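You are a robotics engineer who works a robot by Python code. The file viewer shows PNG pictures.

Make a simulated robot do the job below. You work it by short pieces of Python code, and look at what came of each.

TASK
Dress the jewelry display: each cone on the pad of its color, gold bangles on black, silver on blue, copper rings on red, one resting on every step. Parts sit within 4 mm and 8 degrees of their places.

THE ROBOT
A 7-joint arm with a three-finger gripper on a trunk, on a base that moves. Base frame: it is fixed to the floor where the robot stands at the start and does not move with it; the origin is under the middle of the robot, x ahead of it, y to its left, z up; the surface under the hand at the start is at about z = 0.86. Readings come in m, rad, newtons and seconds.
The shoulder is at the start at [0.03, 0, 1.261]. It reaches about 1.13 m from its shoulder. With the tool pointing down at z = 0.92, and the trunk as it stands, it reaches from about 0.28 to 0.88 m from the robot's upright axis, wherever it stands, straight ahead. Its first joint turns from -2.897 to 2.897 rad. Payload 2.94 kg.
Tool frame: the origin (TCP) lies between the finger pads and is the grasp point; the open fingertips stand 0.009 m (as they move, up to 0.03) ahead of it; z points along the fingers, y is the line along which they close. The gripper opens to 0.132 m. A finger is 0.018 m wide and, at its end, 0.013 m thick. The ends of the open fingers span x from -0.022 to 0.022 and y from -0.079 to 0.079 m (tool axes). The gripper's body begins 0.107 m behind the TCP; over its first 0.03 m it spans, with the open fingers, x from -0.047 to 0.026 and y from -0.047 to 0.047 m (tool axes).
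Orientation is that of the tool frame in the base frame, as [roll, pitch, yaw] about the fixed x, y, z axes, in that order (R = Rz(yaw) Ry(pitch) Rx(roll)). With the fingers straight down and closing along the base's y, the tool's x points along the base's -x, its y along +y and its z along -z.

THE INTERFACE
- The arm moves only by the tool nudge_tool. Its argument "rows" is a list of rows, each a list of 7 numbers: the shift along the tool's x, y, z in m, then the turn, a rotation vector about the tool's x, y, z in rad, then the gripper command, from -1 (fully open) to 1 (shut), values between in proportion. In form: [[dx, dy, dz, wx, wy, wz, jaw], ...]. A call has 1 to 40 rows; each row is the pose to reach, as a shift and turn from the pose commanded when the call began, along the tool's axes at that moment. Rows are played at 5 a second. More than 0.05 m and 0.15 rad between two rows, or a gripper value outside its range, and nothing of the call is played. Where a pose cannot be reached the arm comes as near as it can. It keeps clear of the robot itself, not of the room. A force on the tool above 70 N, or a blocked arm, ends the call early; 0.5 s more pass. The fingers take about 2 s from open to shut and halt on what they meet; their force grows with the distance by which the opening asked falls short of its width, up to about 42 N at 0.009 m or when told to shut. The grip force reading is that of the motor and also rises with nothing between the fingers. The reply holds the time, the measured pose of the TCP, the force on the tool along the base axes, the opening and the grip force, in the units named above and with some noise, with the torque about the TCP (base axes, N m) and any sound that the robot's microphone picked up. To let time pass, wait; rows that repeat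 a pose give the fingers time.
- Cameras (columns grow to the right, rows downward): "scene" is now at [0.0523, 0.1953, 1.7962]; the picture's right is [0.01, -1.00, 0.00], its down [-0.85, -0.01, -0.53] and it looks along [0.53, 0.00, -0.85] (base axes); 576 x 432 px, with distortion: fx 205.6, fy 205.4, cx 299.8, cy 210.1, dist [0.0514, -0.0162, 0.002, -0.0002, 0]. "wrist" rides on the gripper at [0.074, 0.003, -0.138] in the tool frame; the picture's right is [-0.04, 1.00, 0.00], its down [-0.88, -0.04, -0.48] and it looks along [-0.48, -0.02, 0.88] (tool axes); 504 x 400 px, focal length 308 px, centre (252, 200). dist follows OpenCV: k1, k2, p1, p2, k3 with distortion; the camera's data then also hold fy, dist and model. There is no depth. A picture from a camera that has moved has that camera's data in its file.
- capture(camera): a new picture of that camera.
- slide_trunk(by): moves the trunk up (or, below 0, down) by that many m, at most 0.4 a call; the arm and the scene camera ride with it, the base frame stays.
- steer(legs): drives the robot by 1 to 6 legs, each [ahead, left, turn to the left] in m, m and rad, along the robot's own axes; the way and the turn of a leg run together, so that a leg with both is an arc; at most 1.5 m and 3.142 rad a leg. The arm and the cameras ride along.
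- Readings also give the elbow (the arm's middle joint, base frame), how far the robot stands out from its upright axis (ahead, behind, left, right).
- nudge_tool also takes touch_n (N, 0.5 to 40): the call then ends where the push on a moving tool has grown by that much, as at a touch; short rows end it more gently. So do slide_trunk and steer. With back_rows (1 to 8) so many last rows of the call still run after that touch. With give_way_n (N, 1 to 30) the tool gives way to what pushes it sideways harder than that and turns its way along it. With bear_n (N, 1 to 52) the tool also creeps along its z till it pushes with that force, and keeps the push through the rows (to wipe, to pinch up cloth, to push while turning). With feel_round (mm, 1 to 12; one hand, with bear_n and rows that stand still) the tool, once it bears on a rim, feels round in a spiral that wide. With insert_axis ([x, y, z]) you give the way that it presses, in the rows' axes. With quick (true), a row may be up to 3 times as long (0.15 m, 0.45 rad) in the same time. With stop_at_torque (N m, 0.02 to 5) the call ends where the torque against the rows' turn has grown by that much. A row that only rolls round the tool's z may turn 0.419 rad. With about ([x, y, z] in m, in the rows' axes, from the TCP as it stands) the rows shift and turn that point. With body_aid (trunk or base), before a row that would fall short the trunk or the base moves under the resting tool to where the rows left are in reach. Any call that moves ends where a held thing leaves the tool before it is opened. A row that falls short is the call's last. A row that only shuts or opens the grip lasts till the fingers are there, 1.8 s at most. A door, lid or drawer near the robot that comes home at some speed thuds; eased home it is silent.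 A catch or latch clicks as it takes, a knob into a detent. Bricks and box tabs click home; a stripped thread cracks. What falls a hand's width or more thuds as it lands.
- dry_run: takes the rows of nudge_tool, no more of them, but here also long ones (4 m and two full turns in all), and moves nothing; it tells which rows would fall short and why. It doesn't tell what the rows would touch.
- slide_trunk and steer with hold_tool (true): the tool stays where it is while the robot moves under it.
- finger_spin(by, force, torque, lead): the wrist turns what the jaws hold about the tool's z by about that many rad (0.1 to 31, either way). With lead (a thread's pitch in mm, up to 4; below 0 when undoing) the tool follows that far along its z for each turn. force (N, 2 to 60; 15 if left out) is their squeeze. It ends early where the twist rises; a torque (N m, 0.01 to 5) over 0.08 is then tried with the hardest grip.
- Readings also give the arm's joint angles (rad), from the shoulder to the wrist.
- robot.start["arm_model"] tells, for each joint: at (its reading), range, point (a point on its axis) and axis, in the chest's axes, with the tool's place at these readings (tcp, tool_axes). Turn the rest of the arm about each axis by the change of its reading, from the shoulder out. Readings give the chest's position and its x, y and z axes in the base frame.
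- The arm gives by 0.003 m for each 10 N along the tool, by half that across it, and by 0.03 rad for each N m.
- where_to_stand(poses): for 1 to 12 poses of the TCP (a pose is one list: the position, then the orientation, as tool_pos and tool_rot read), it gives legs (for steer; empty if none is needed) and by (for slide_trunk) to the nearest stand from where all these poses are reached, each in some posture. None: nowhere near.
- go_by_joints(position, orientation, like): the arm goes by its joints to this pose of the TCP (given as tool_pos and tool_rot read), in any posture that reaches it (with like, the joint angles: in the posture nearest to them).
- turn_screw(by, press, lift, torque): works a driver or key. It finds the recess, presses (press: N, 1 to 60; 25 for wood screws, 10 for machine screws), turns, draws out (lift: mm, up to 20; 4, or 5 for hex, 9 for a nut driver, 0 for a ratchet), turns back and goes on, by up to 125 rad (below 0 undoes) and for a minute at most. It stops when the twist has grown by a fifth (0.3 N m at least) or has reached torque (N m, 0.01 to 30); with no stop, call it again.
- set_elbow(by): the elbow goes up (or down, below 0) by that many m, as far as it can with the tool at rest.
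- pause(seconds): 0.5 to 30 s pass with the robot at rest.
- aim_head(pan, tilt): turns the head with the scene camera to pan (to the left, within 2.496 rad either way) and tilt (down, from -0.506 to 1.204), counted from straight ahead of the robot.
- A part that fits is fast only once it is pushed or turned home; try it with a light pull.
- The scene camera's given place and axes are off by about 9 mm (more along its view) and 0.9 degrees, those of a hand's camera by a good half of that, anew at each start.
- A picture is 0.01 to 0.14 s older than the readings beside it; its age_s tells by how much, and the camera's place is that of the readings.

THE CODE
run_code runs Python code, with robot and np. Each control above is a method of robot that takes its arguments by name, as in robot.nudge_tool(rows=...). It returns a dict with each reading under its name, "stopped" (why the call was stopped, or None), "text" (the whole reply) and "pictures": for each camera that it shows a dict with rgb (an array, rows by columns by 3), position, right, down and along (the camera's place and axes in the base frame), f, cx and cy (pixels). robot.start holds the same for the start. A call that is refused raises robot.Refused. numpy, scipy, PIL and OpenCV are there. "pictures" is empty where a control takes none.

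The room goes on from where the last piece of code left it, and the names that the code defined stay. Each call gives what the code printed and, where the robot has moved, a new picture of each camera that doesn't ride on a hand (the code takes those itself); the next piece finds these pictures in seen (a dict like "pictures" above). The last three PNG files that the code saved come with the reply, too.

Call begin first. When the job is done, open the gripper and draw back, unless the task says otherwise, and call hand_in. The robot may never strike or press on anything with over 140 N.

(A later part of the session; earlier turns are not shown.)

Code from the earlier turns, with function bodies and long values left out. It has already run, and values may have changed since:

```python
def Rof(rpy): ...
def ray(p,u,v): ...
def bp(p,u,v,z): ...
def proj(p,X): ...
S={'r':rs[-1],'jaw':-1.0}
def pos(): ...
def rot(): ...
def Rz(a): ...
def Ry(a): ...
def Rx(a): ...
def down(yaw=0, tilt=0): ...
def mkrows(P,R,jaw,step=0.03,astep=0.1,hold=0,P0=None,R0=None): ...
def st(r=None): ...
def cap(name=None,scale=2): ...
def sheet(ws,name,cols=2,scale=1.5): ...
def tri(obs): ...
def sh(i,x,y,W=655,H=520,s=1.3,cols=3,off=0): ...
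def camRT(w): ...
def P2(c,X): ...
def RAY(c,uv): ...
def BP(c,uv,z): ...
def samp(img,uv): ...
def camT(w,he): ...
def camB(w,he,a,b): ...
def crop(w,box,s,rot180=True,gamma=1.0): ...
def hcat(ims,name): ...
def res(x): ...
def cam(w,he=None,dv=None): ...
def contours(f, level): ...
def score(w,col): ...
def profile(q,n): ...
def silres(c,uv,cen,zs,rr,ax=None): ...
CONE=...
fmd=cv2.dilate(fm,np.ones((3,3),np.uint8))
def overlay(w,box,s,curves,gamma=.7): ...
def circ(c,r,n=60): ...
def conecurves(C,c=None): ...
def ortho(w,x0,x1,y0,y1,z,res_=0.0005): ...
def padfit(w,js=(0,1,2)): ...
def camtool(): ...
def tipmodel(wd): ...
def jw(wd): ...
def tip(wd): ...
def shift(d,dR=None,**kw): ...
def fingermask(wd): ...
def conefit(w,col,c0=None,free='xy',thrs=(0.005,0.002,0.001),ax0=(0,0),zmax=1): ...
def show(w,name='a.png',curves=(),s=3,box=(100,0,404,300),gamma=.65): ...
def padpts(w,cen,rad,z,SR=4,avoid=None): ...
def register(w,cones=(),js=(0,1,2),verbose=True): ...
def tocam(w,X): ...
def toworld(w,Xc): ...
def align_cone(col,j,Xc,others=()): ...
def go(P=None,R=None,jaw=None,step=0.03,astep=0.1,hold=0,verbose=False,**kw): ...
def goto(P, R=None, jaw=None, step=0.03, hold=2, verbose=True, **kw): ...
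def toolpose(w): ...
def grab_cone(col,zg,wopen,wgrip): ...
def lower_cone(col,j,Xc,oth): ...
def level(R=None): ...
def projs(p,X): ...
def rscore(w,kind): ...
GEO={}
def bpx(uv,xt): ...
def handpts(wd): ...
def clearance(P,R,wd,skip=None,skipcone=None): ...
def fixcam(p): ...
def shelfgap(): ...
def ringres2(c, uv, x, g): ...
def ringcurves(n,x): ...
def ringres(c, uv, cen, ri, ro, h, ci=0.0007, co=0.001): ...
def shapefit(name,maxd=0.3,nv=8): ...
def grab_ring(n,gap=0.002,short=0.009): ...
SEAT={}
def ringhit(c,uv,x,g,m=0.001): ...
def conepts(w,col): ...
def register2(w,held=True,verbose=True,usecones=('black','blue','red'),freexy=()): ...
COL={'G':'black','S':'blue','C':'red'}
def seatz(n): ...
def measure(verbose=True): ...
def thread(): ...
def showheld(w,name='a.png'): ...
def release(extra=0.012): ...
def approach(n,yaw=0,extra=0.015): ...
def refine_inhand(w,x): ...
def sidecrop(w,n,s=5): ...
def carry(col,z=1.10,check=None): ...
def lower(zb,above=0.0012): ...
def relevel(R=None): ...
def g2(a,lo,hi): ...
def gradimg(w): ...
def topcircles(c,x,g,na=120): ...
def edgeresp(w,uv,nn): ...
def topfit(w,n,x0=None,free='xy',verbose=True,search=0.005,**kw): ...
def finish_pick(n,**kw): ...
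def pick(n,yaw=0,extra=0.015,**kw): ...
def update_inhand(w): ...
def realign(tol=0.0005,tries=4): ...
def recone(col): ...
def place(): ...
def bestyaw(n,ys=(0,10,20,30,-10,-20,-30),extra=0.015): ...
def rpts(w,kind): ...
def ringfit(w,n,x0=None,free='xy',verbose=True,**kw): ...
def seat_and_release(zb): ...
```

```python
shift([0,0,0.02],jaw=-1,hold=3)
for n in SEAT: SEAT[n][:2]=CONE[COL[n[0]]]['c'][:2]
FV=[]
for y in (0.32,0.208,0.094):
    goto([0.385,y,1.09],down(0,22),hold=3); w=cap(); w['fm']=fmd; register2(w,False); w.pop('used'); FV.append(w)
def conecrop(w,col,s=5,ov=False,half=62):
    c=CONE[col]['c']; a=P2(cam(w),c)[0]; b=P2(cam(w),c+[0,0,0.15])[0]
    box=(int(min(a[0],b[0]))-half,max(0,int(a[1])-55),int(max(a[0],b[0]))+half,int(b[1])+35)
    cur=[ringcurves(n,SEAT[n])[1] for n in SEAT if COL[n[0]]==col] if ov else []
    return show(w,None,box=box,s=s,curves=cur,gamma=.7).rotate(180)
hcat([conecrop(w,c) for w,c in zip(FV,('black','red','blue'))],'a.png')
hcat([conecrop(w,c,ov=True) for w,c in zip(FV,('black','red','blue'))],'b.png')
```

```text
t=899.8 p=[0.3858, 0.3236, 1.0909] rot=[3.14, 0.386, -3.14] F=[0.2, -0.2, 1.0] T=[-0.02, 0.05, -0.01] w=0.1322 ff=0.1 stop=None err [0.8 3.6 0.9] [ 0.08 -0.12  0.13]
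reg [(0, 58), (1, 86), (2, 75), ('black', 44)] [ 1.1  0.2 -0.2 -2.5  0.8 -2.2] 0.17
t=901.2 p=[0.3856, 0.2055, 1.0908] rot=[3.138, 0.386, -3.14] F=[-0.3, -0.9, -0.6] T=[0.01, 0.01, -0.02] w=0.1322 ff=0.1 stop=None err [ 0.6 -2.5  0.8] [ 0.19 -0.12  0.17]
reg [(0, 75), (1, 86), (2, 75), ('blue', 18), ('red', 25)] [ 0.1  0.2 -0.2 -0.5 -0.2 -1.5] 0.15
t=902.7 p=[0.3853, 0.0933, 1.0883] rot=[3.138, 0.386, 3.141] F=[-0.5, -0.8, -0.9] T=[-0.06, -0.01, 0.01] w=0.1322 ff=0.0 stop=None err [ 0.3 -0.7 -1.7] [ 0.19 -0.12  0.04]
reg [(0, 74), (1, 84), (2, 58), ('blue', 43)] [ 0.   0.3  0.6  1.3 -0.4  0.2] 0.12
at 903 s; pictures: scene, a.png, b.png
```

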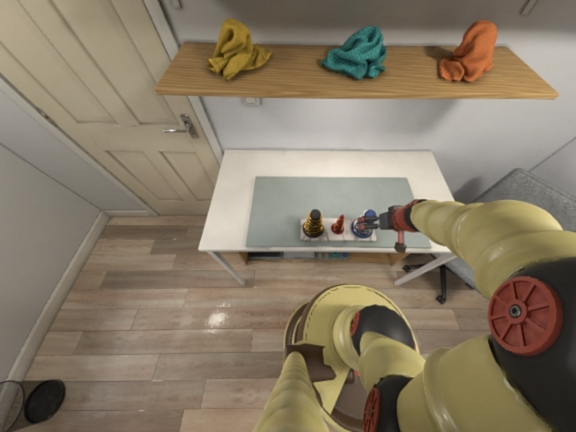

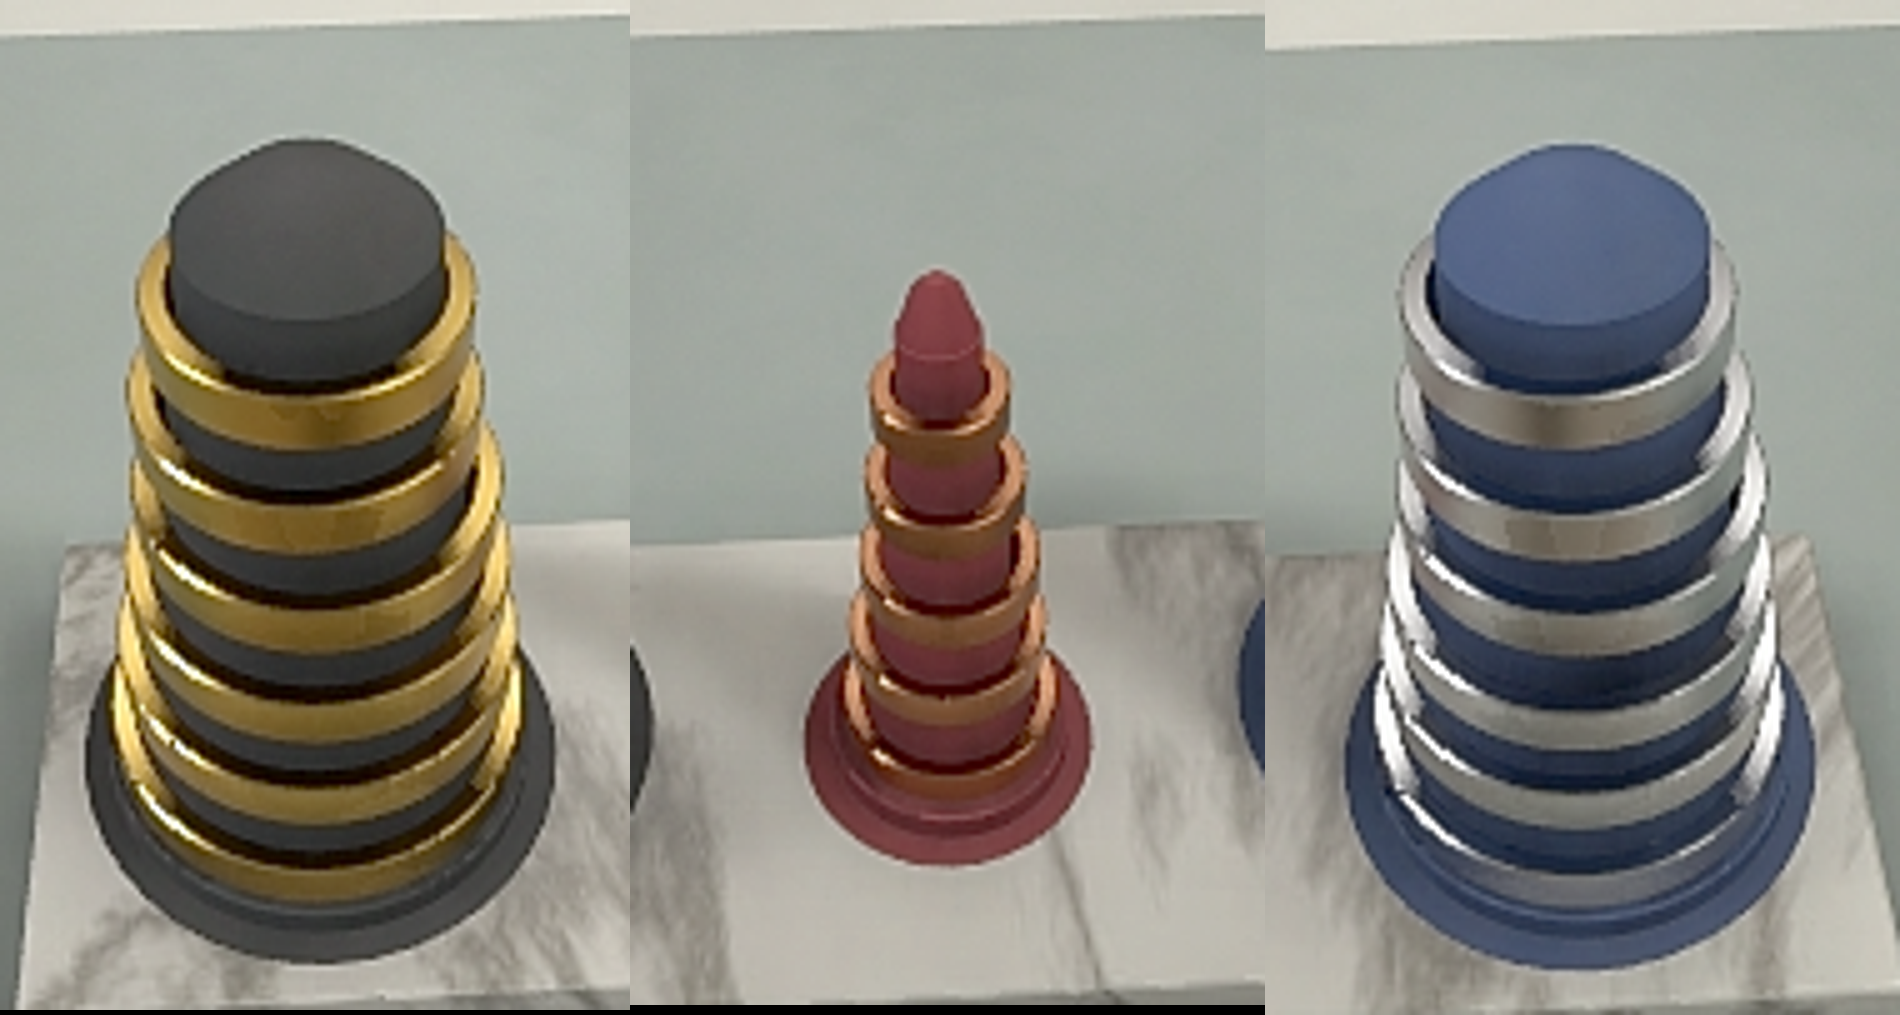

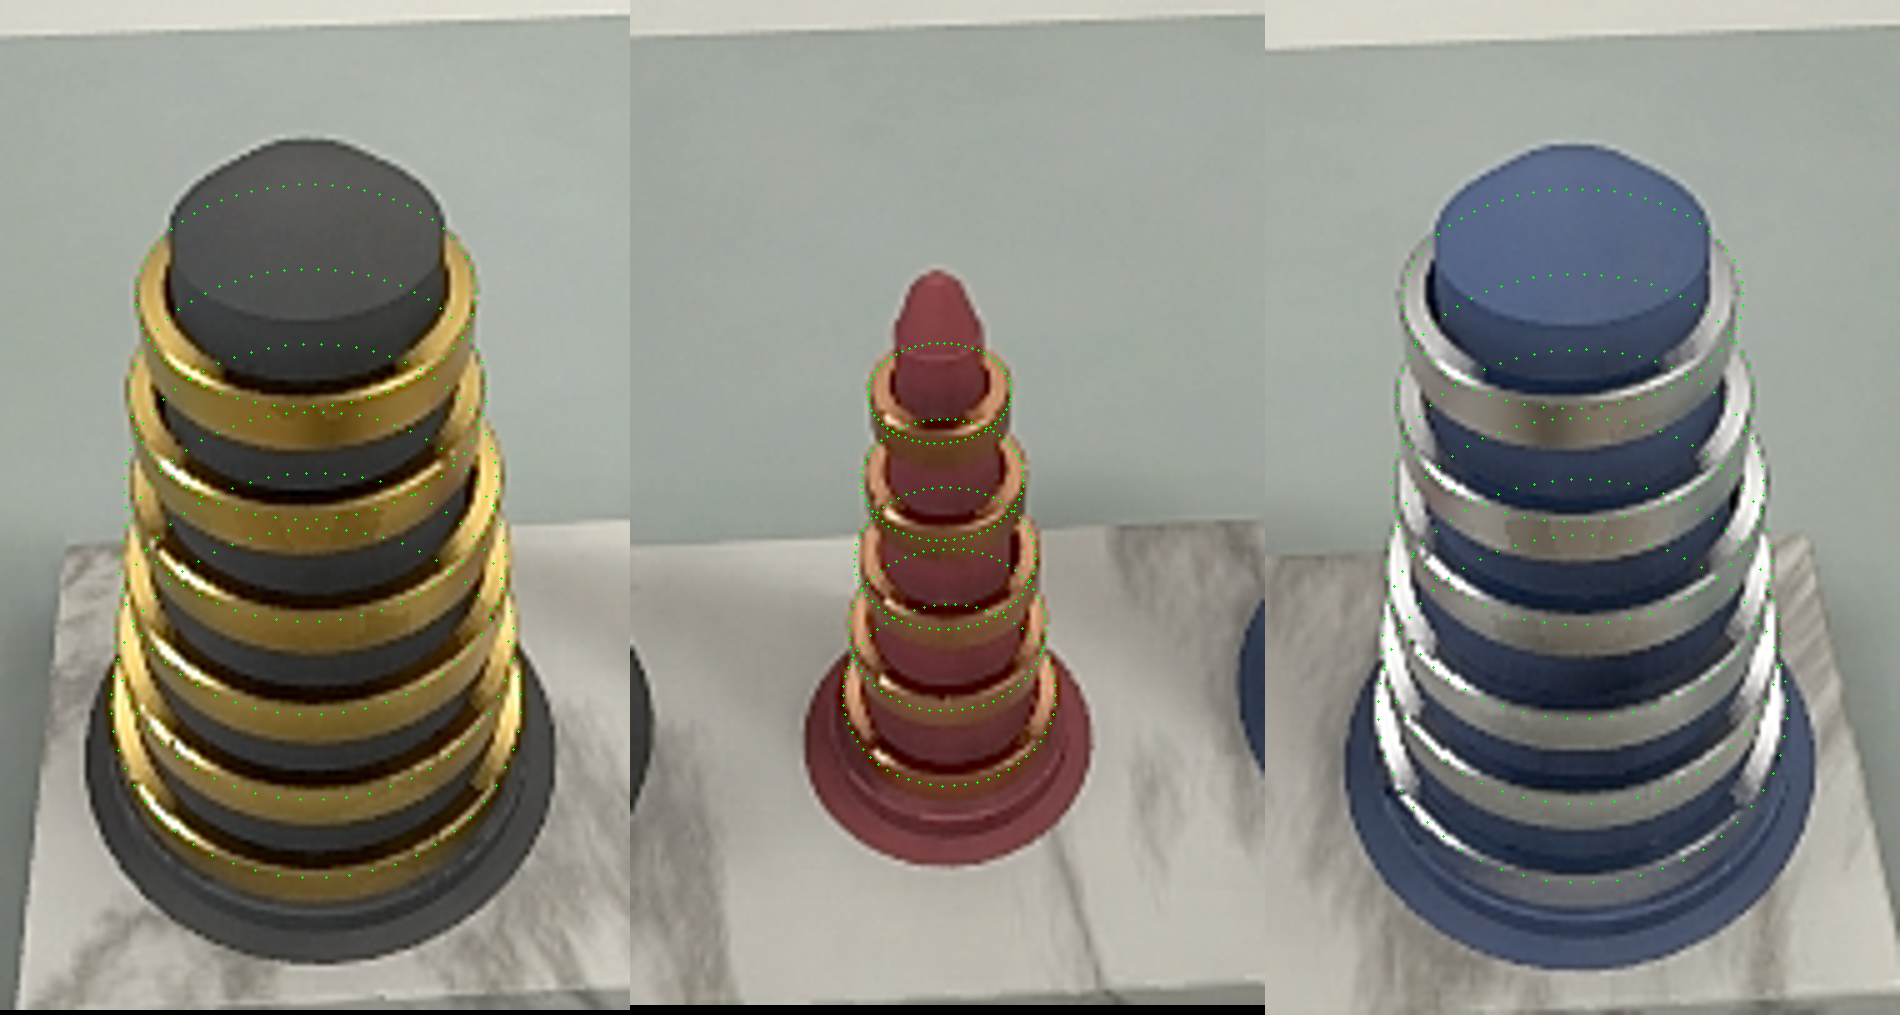

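```python
goto([0.42,0.208,1.14],down(0),hold=0,verbose=False)
goto([0.50,0.208,1.13],down(80),hold=0,verbose=False)
goto([0.54,0.215,1.11],down(155),hold=3); w=cap(); w['fm']=fmd; register2(w,False); w.pop('used'); print(shelfgap())
show(w,None,box=(40,60,460,330),s=4,gamma=.7,curves=[ringcurves(n,SEAT[n])[1][::2] for n in SEAT]).rotate(180).save('a.png')
goto([0.50,0.208,1.14],down(80),hold=0,verbose=False)
goto([0.42,0.208,1.22],down(0),hold=3)
w=cap(); w['fm']=fmd; register2(w,False); w.pop('used'); show(w,'b.png',box=(0,0,504,400),s=3,gamma=.8)
print(S['r']['text'])
```

```text
t=911.0 p=[0.54, 0.2148, 1.1097] rot=[3.14, 0.001, -0.439] F=[0.0, -0.1, 0.2] T=[-0.01, -0.03, 0.0] w=0.1322 ff=0.0 stop=None err [ 0.  -0.2 -0.3] [-0.06  0.09 -0.15]
reg [(0, 75), (1, 87), (2, 75), ('black', 35)] [ 1.  -0.1  0.2 -0.7  2.9 -0. ] 0.16
0.12
t=918.1 p=[0.4223, 0.2094, 1.2205] rot=[-3.141, 0.002, 3.139] F=[-0.1, -0.5, -0.5] T=[-0.01, 0.0, -0.01] w=0.1322 ff=0.0 stop=None err [2.3 1.4 0.5] [-0.03 -0.11 -0.15]
reg [(0, 80), (1, 91), (2, 79)] [ 0.   0.1  0.6 -0.  -0.1 -1.3] 0.18
t: 918.1
tool_pos: [0.4223, 0.2094, 1.2205]
tool_rot: [-3.141, 0.002, 3.139]
ft_force: [-0.1, -0.5, -0.5]
mean force: [-0.19, 0.17, 0.08]
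wrist_torque: [-0.01, 0.0, -0.01]
grip_width: 0.1322
finger_force: 0.0
joint angles: [0.009, -0.265, 0.398, 1.983, 0.002, 1.023, -0.009]
elbow: [0.0464, 0.21, 1.6691]
joints allow a turn about the tool's z of: [2.967, -2.967]
trunk travel left (down, up): [-0.3, 0.24]
robot x, y, heading: [0.0008, 0.2098, 0.004]
stands out: [0.469, 0.27, 0.273, 0.27]
chest position: [0.0037, 0.2133, 1.2348]
chest axes: [[1.0, -0.0005, -0.0025], [0.0005, 1.0, -0.0009], [0.0025, 0.0009, 1.0]]
head pan, tilt: [0.012, 1.005]
at 918 s; pictures: scene, a.png, b.png
```

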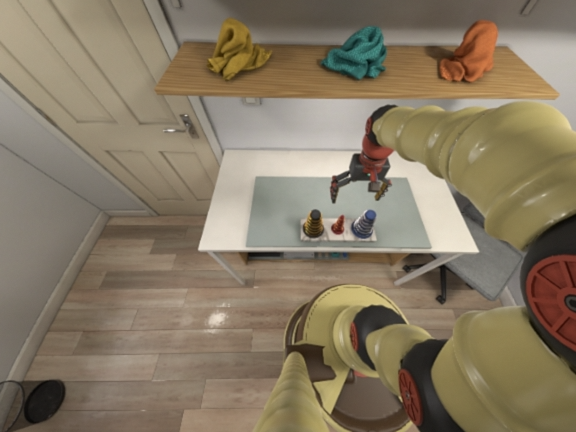

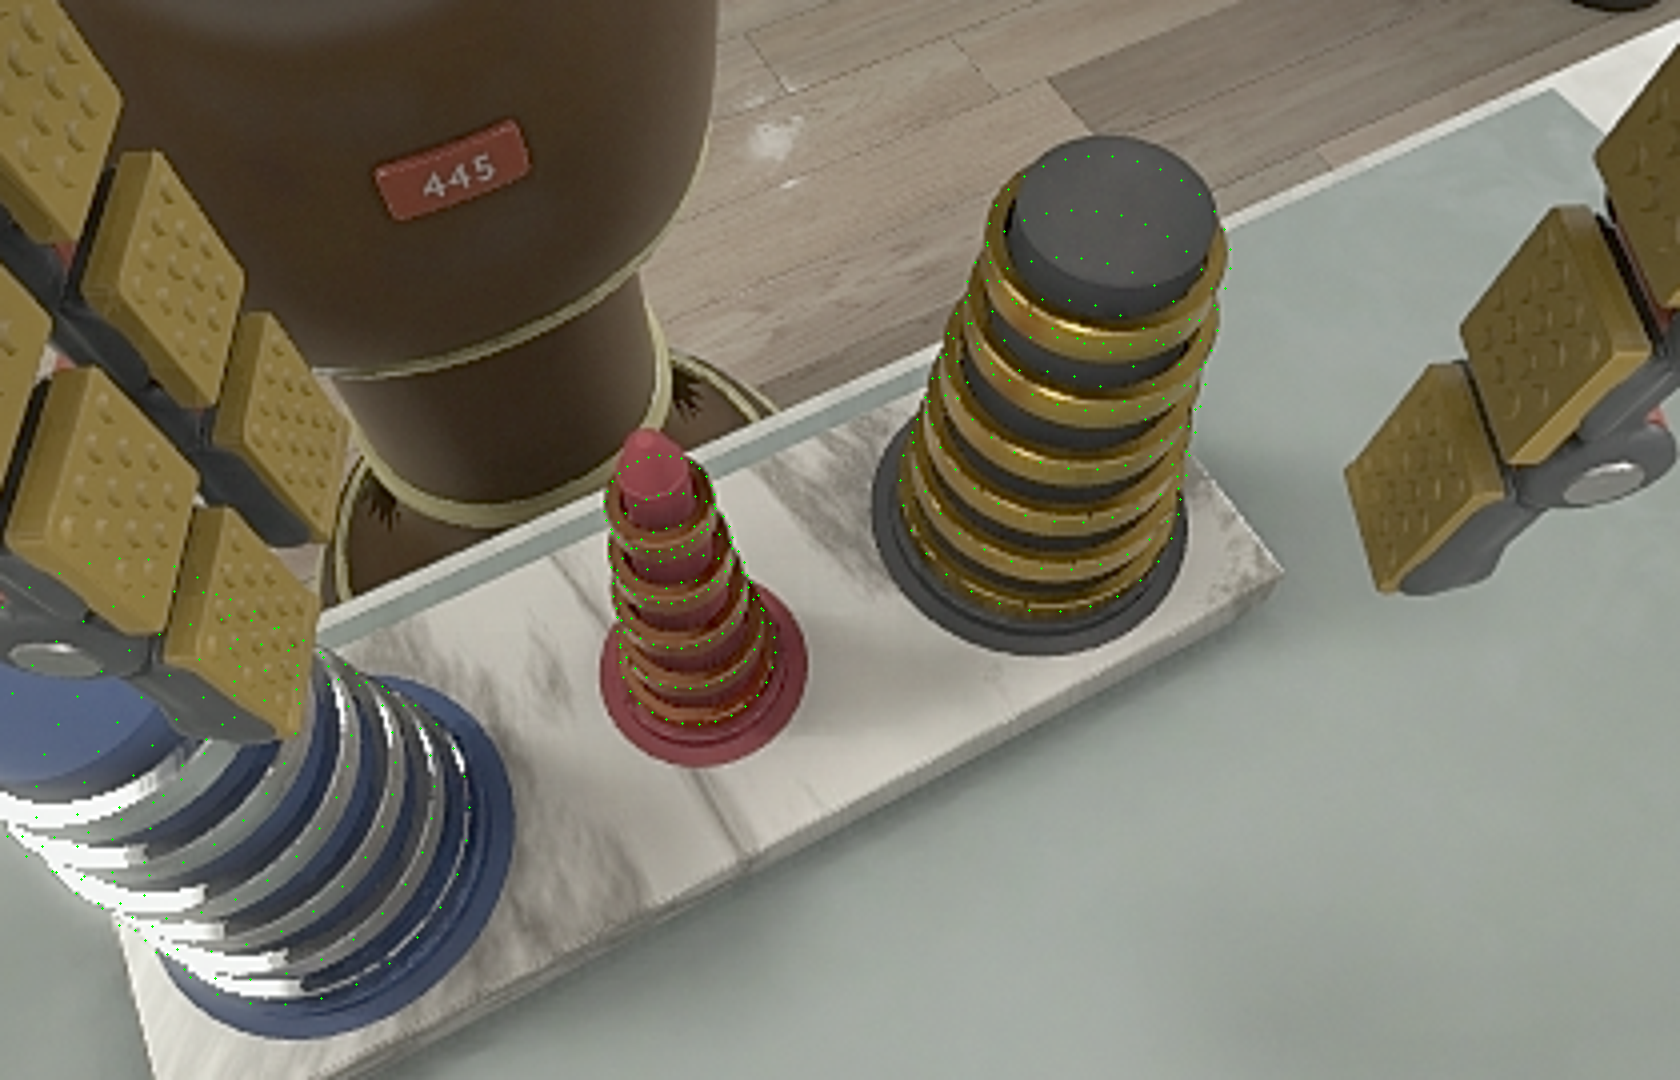

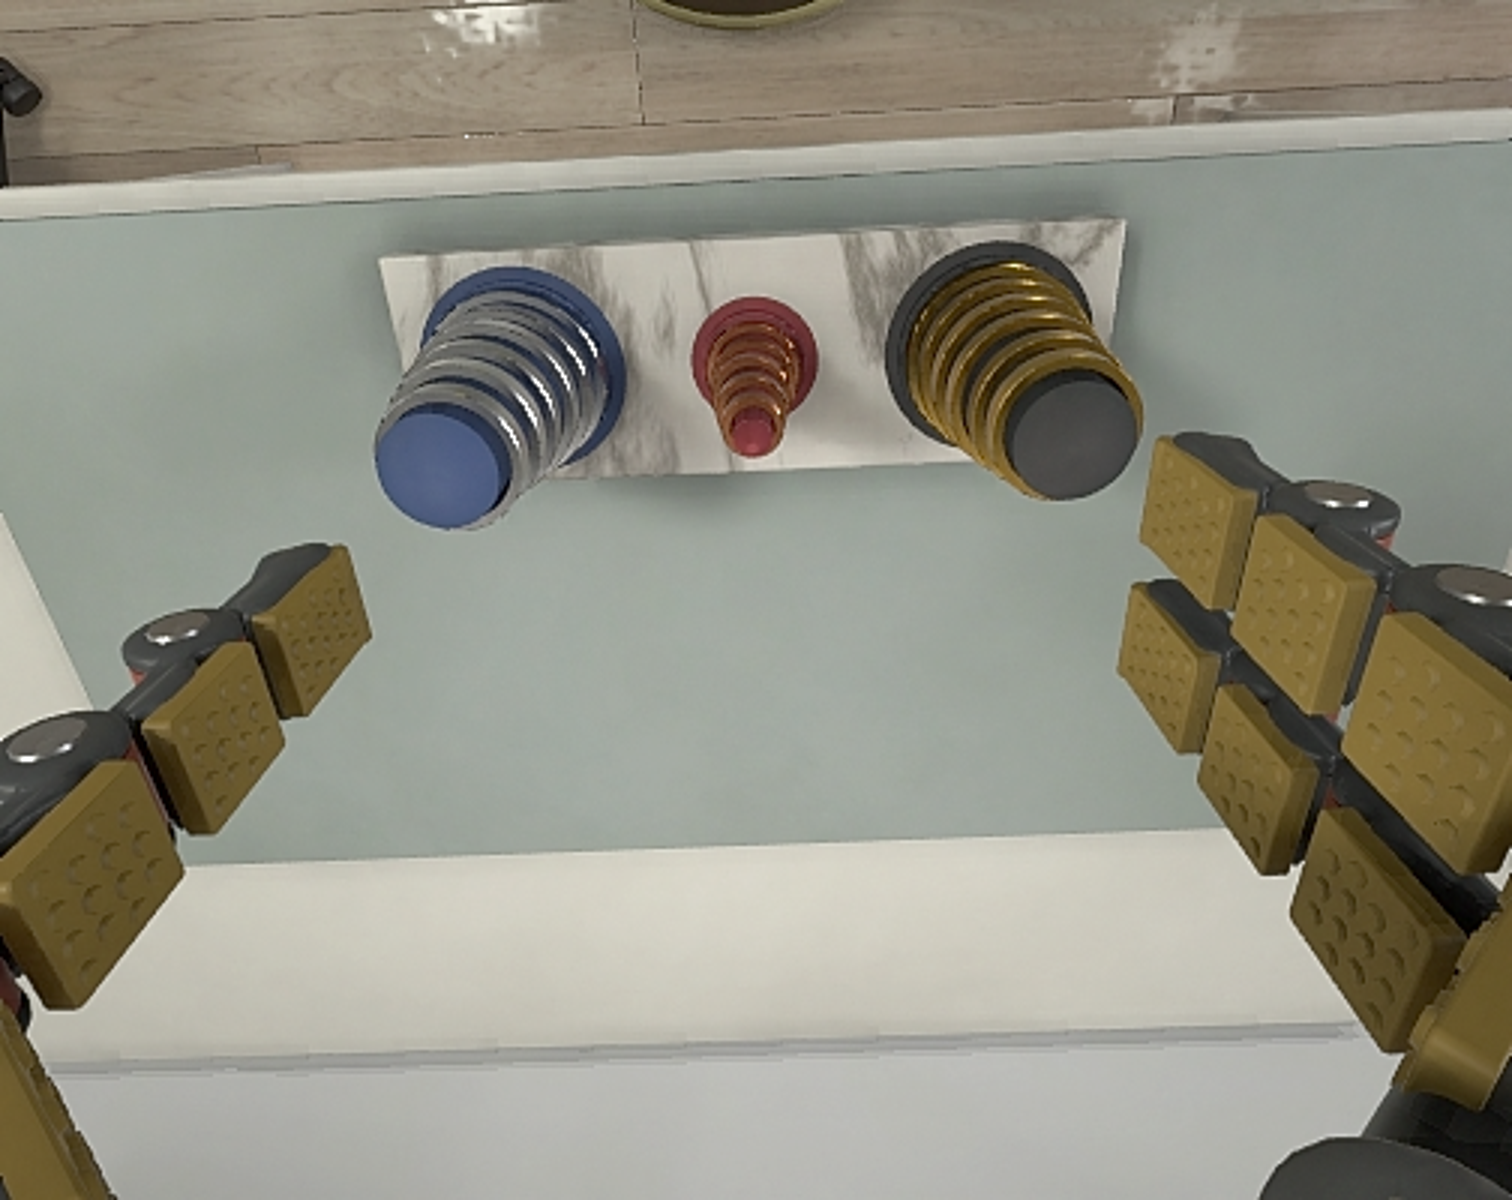

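Request:
hand_in()

```text
Handed in.
```

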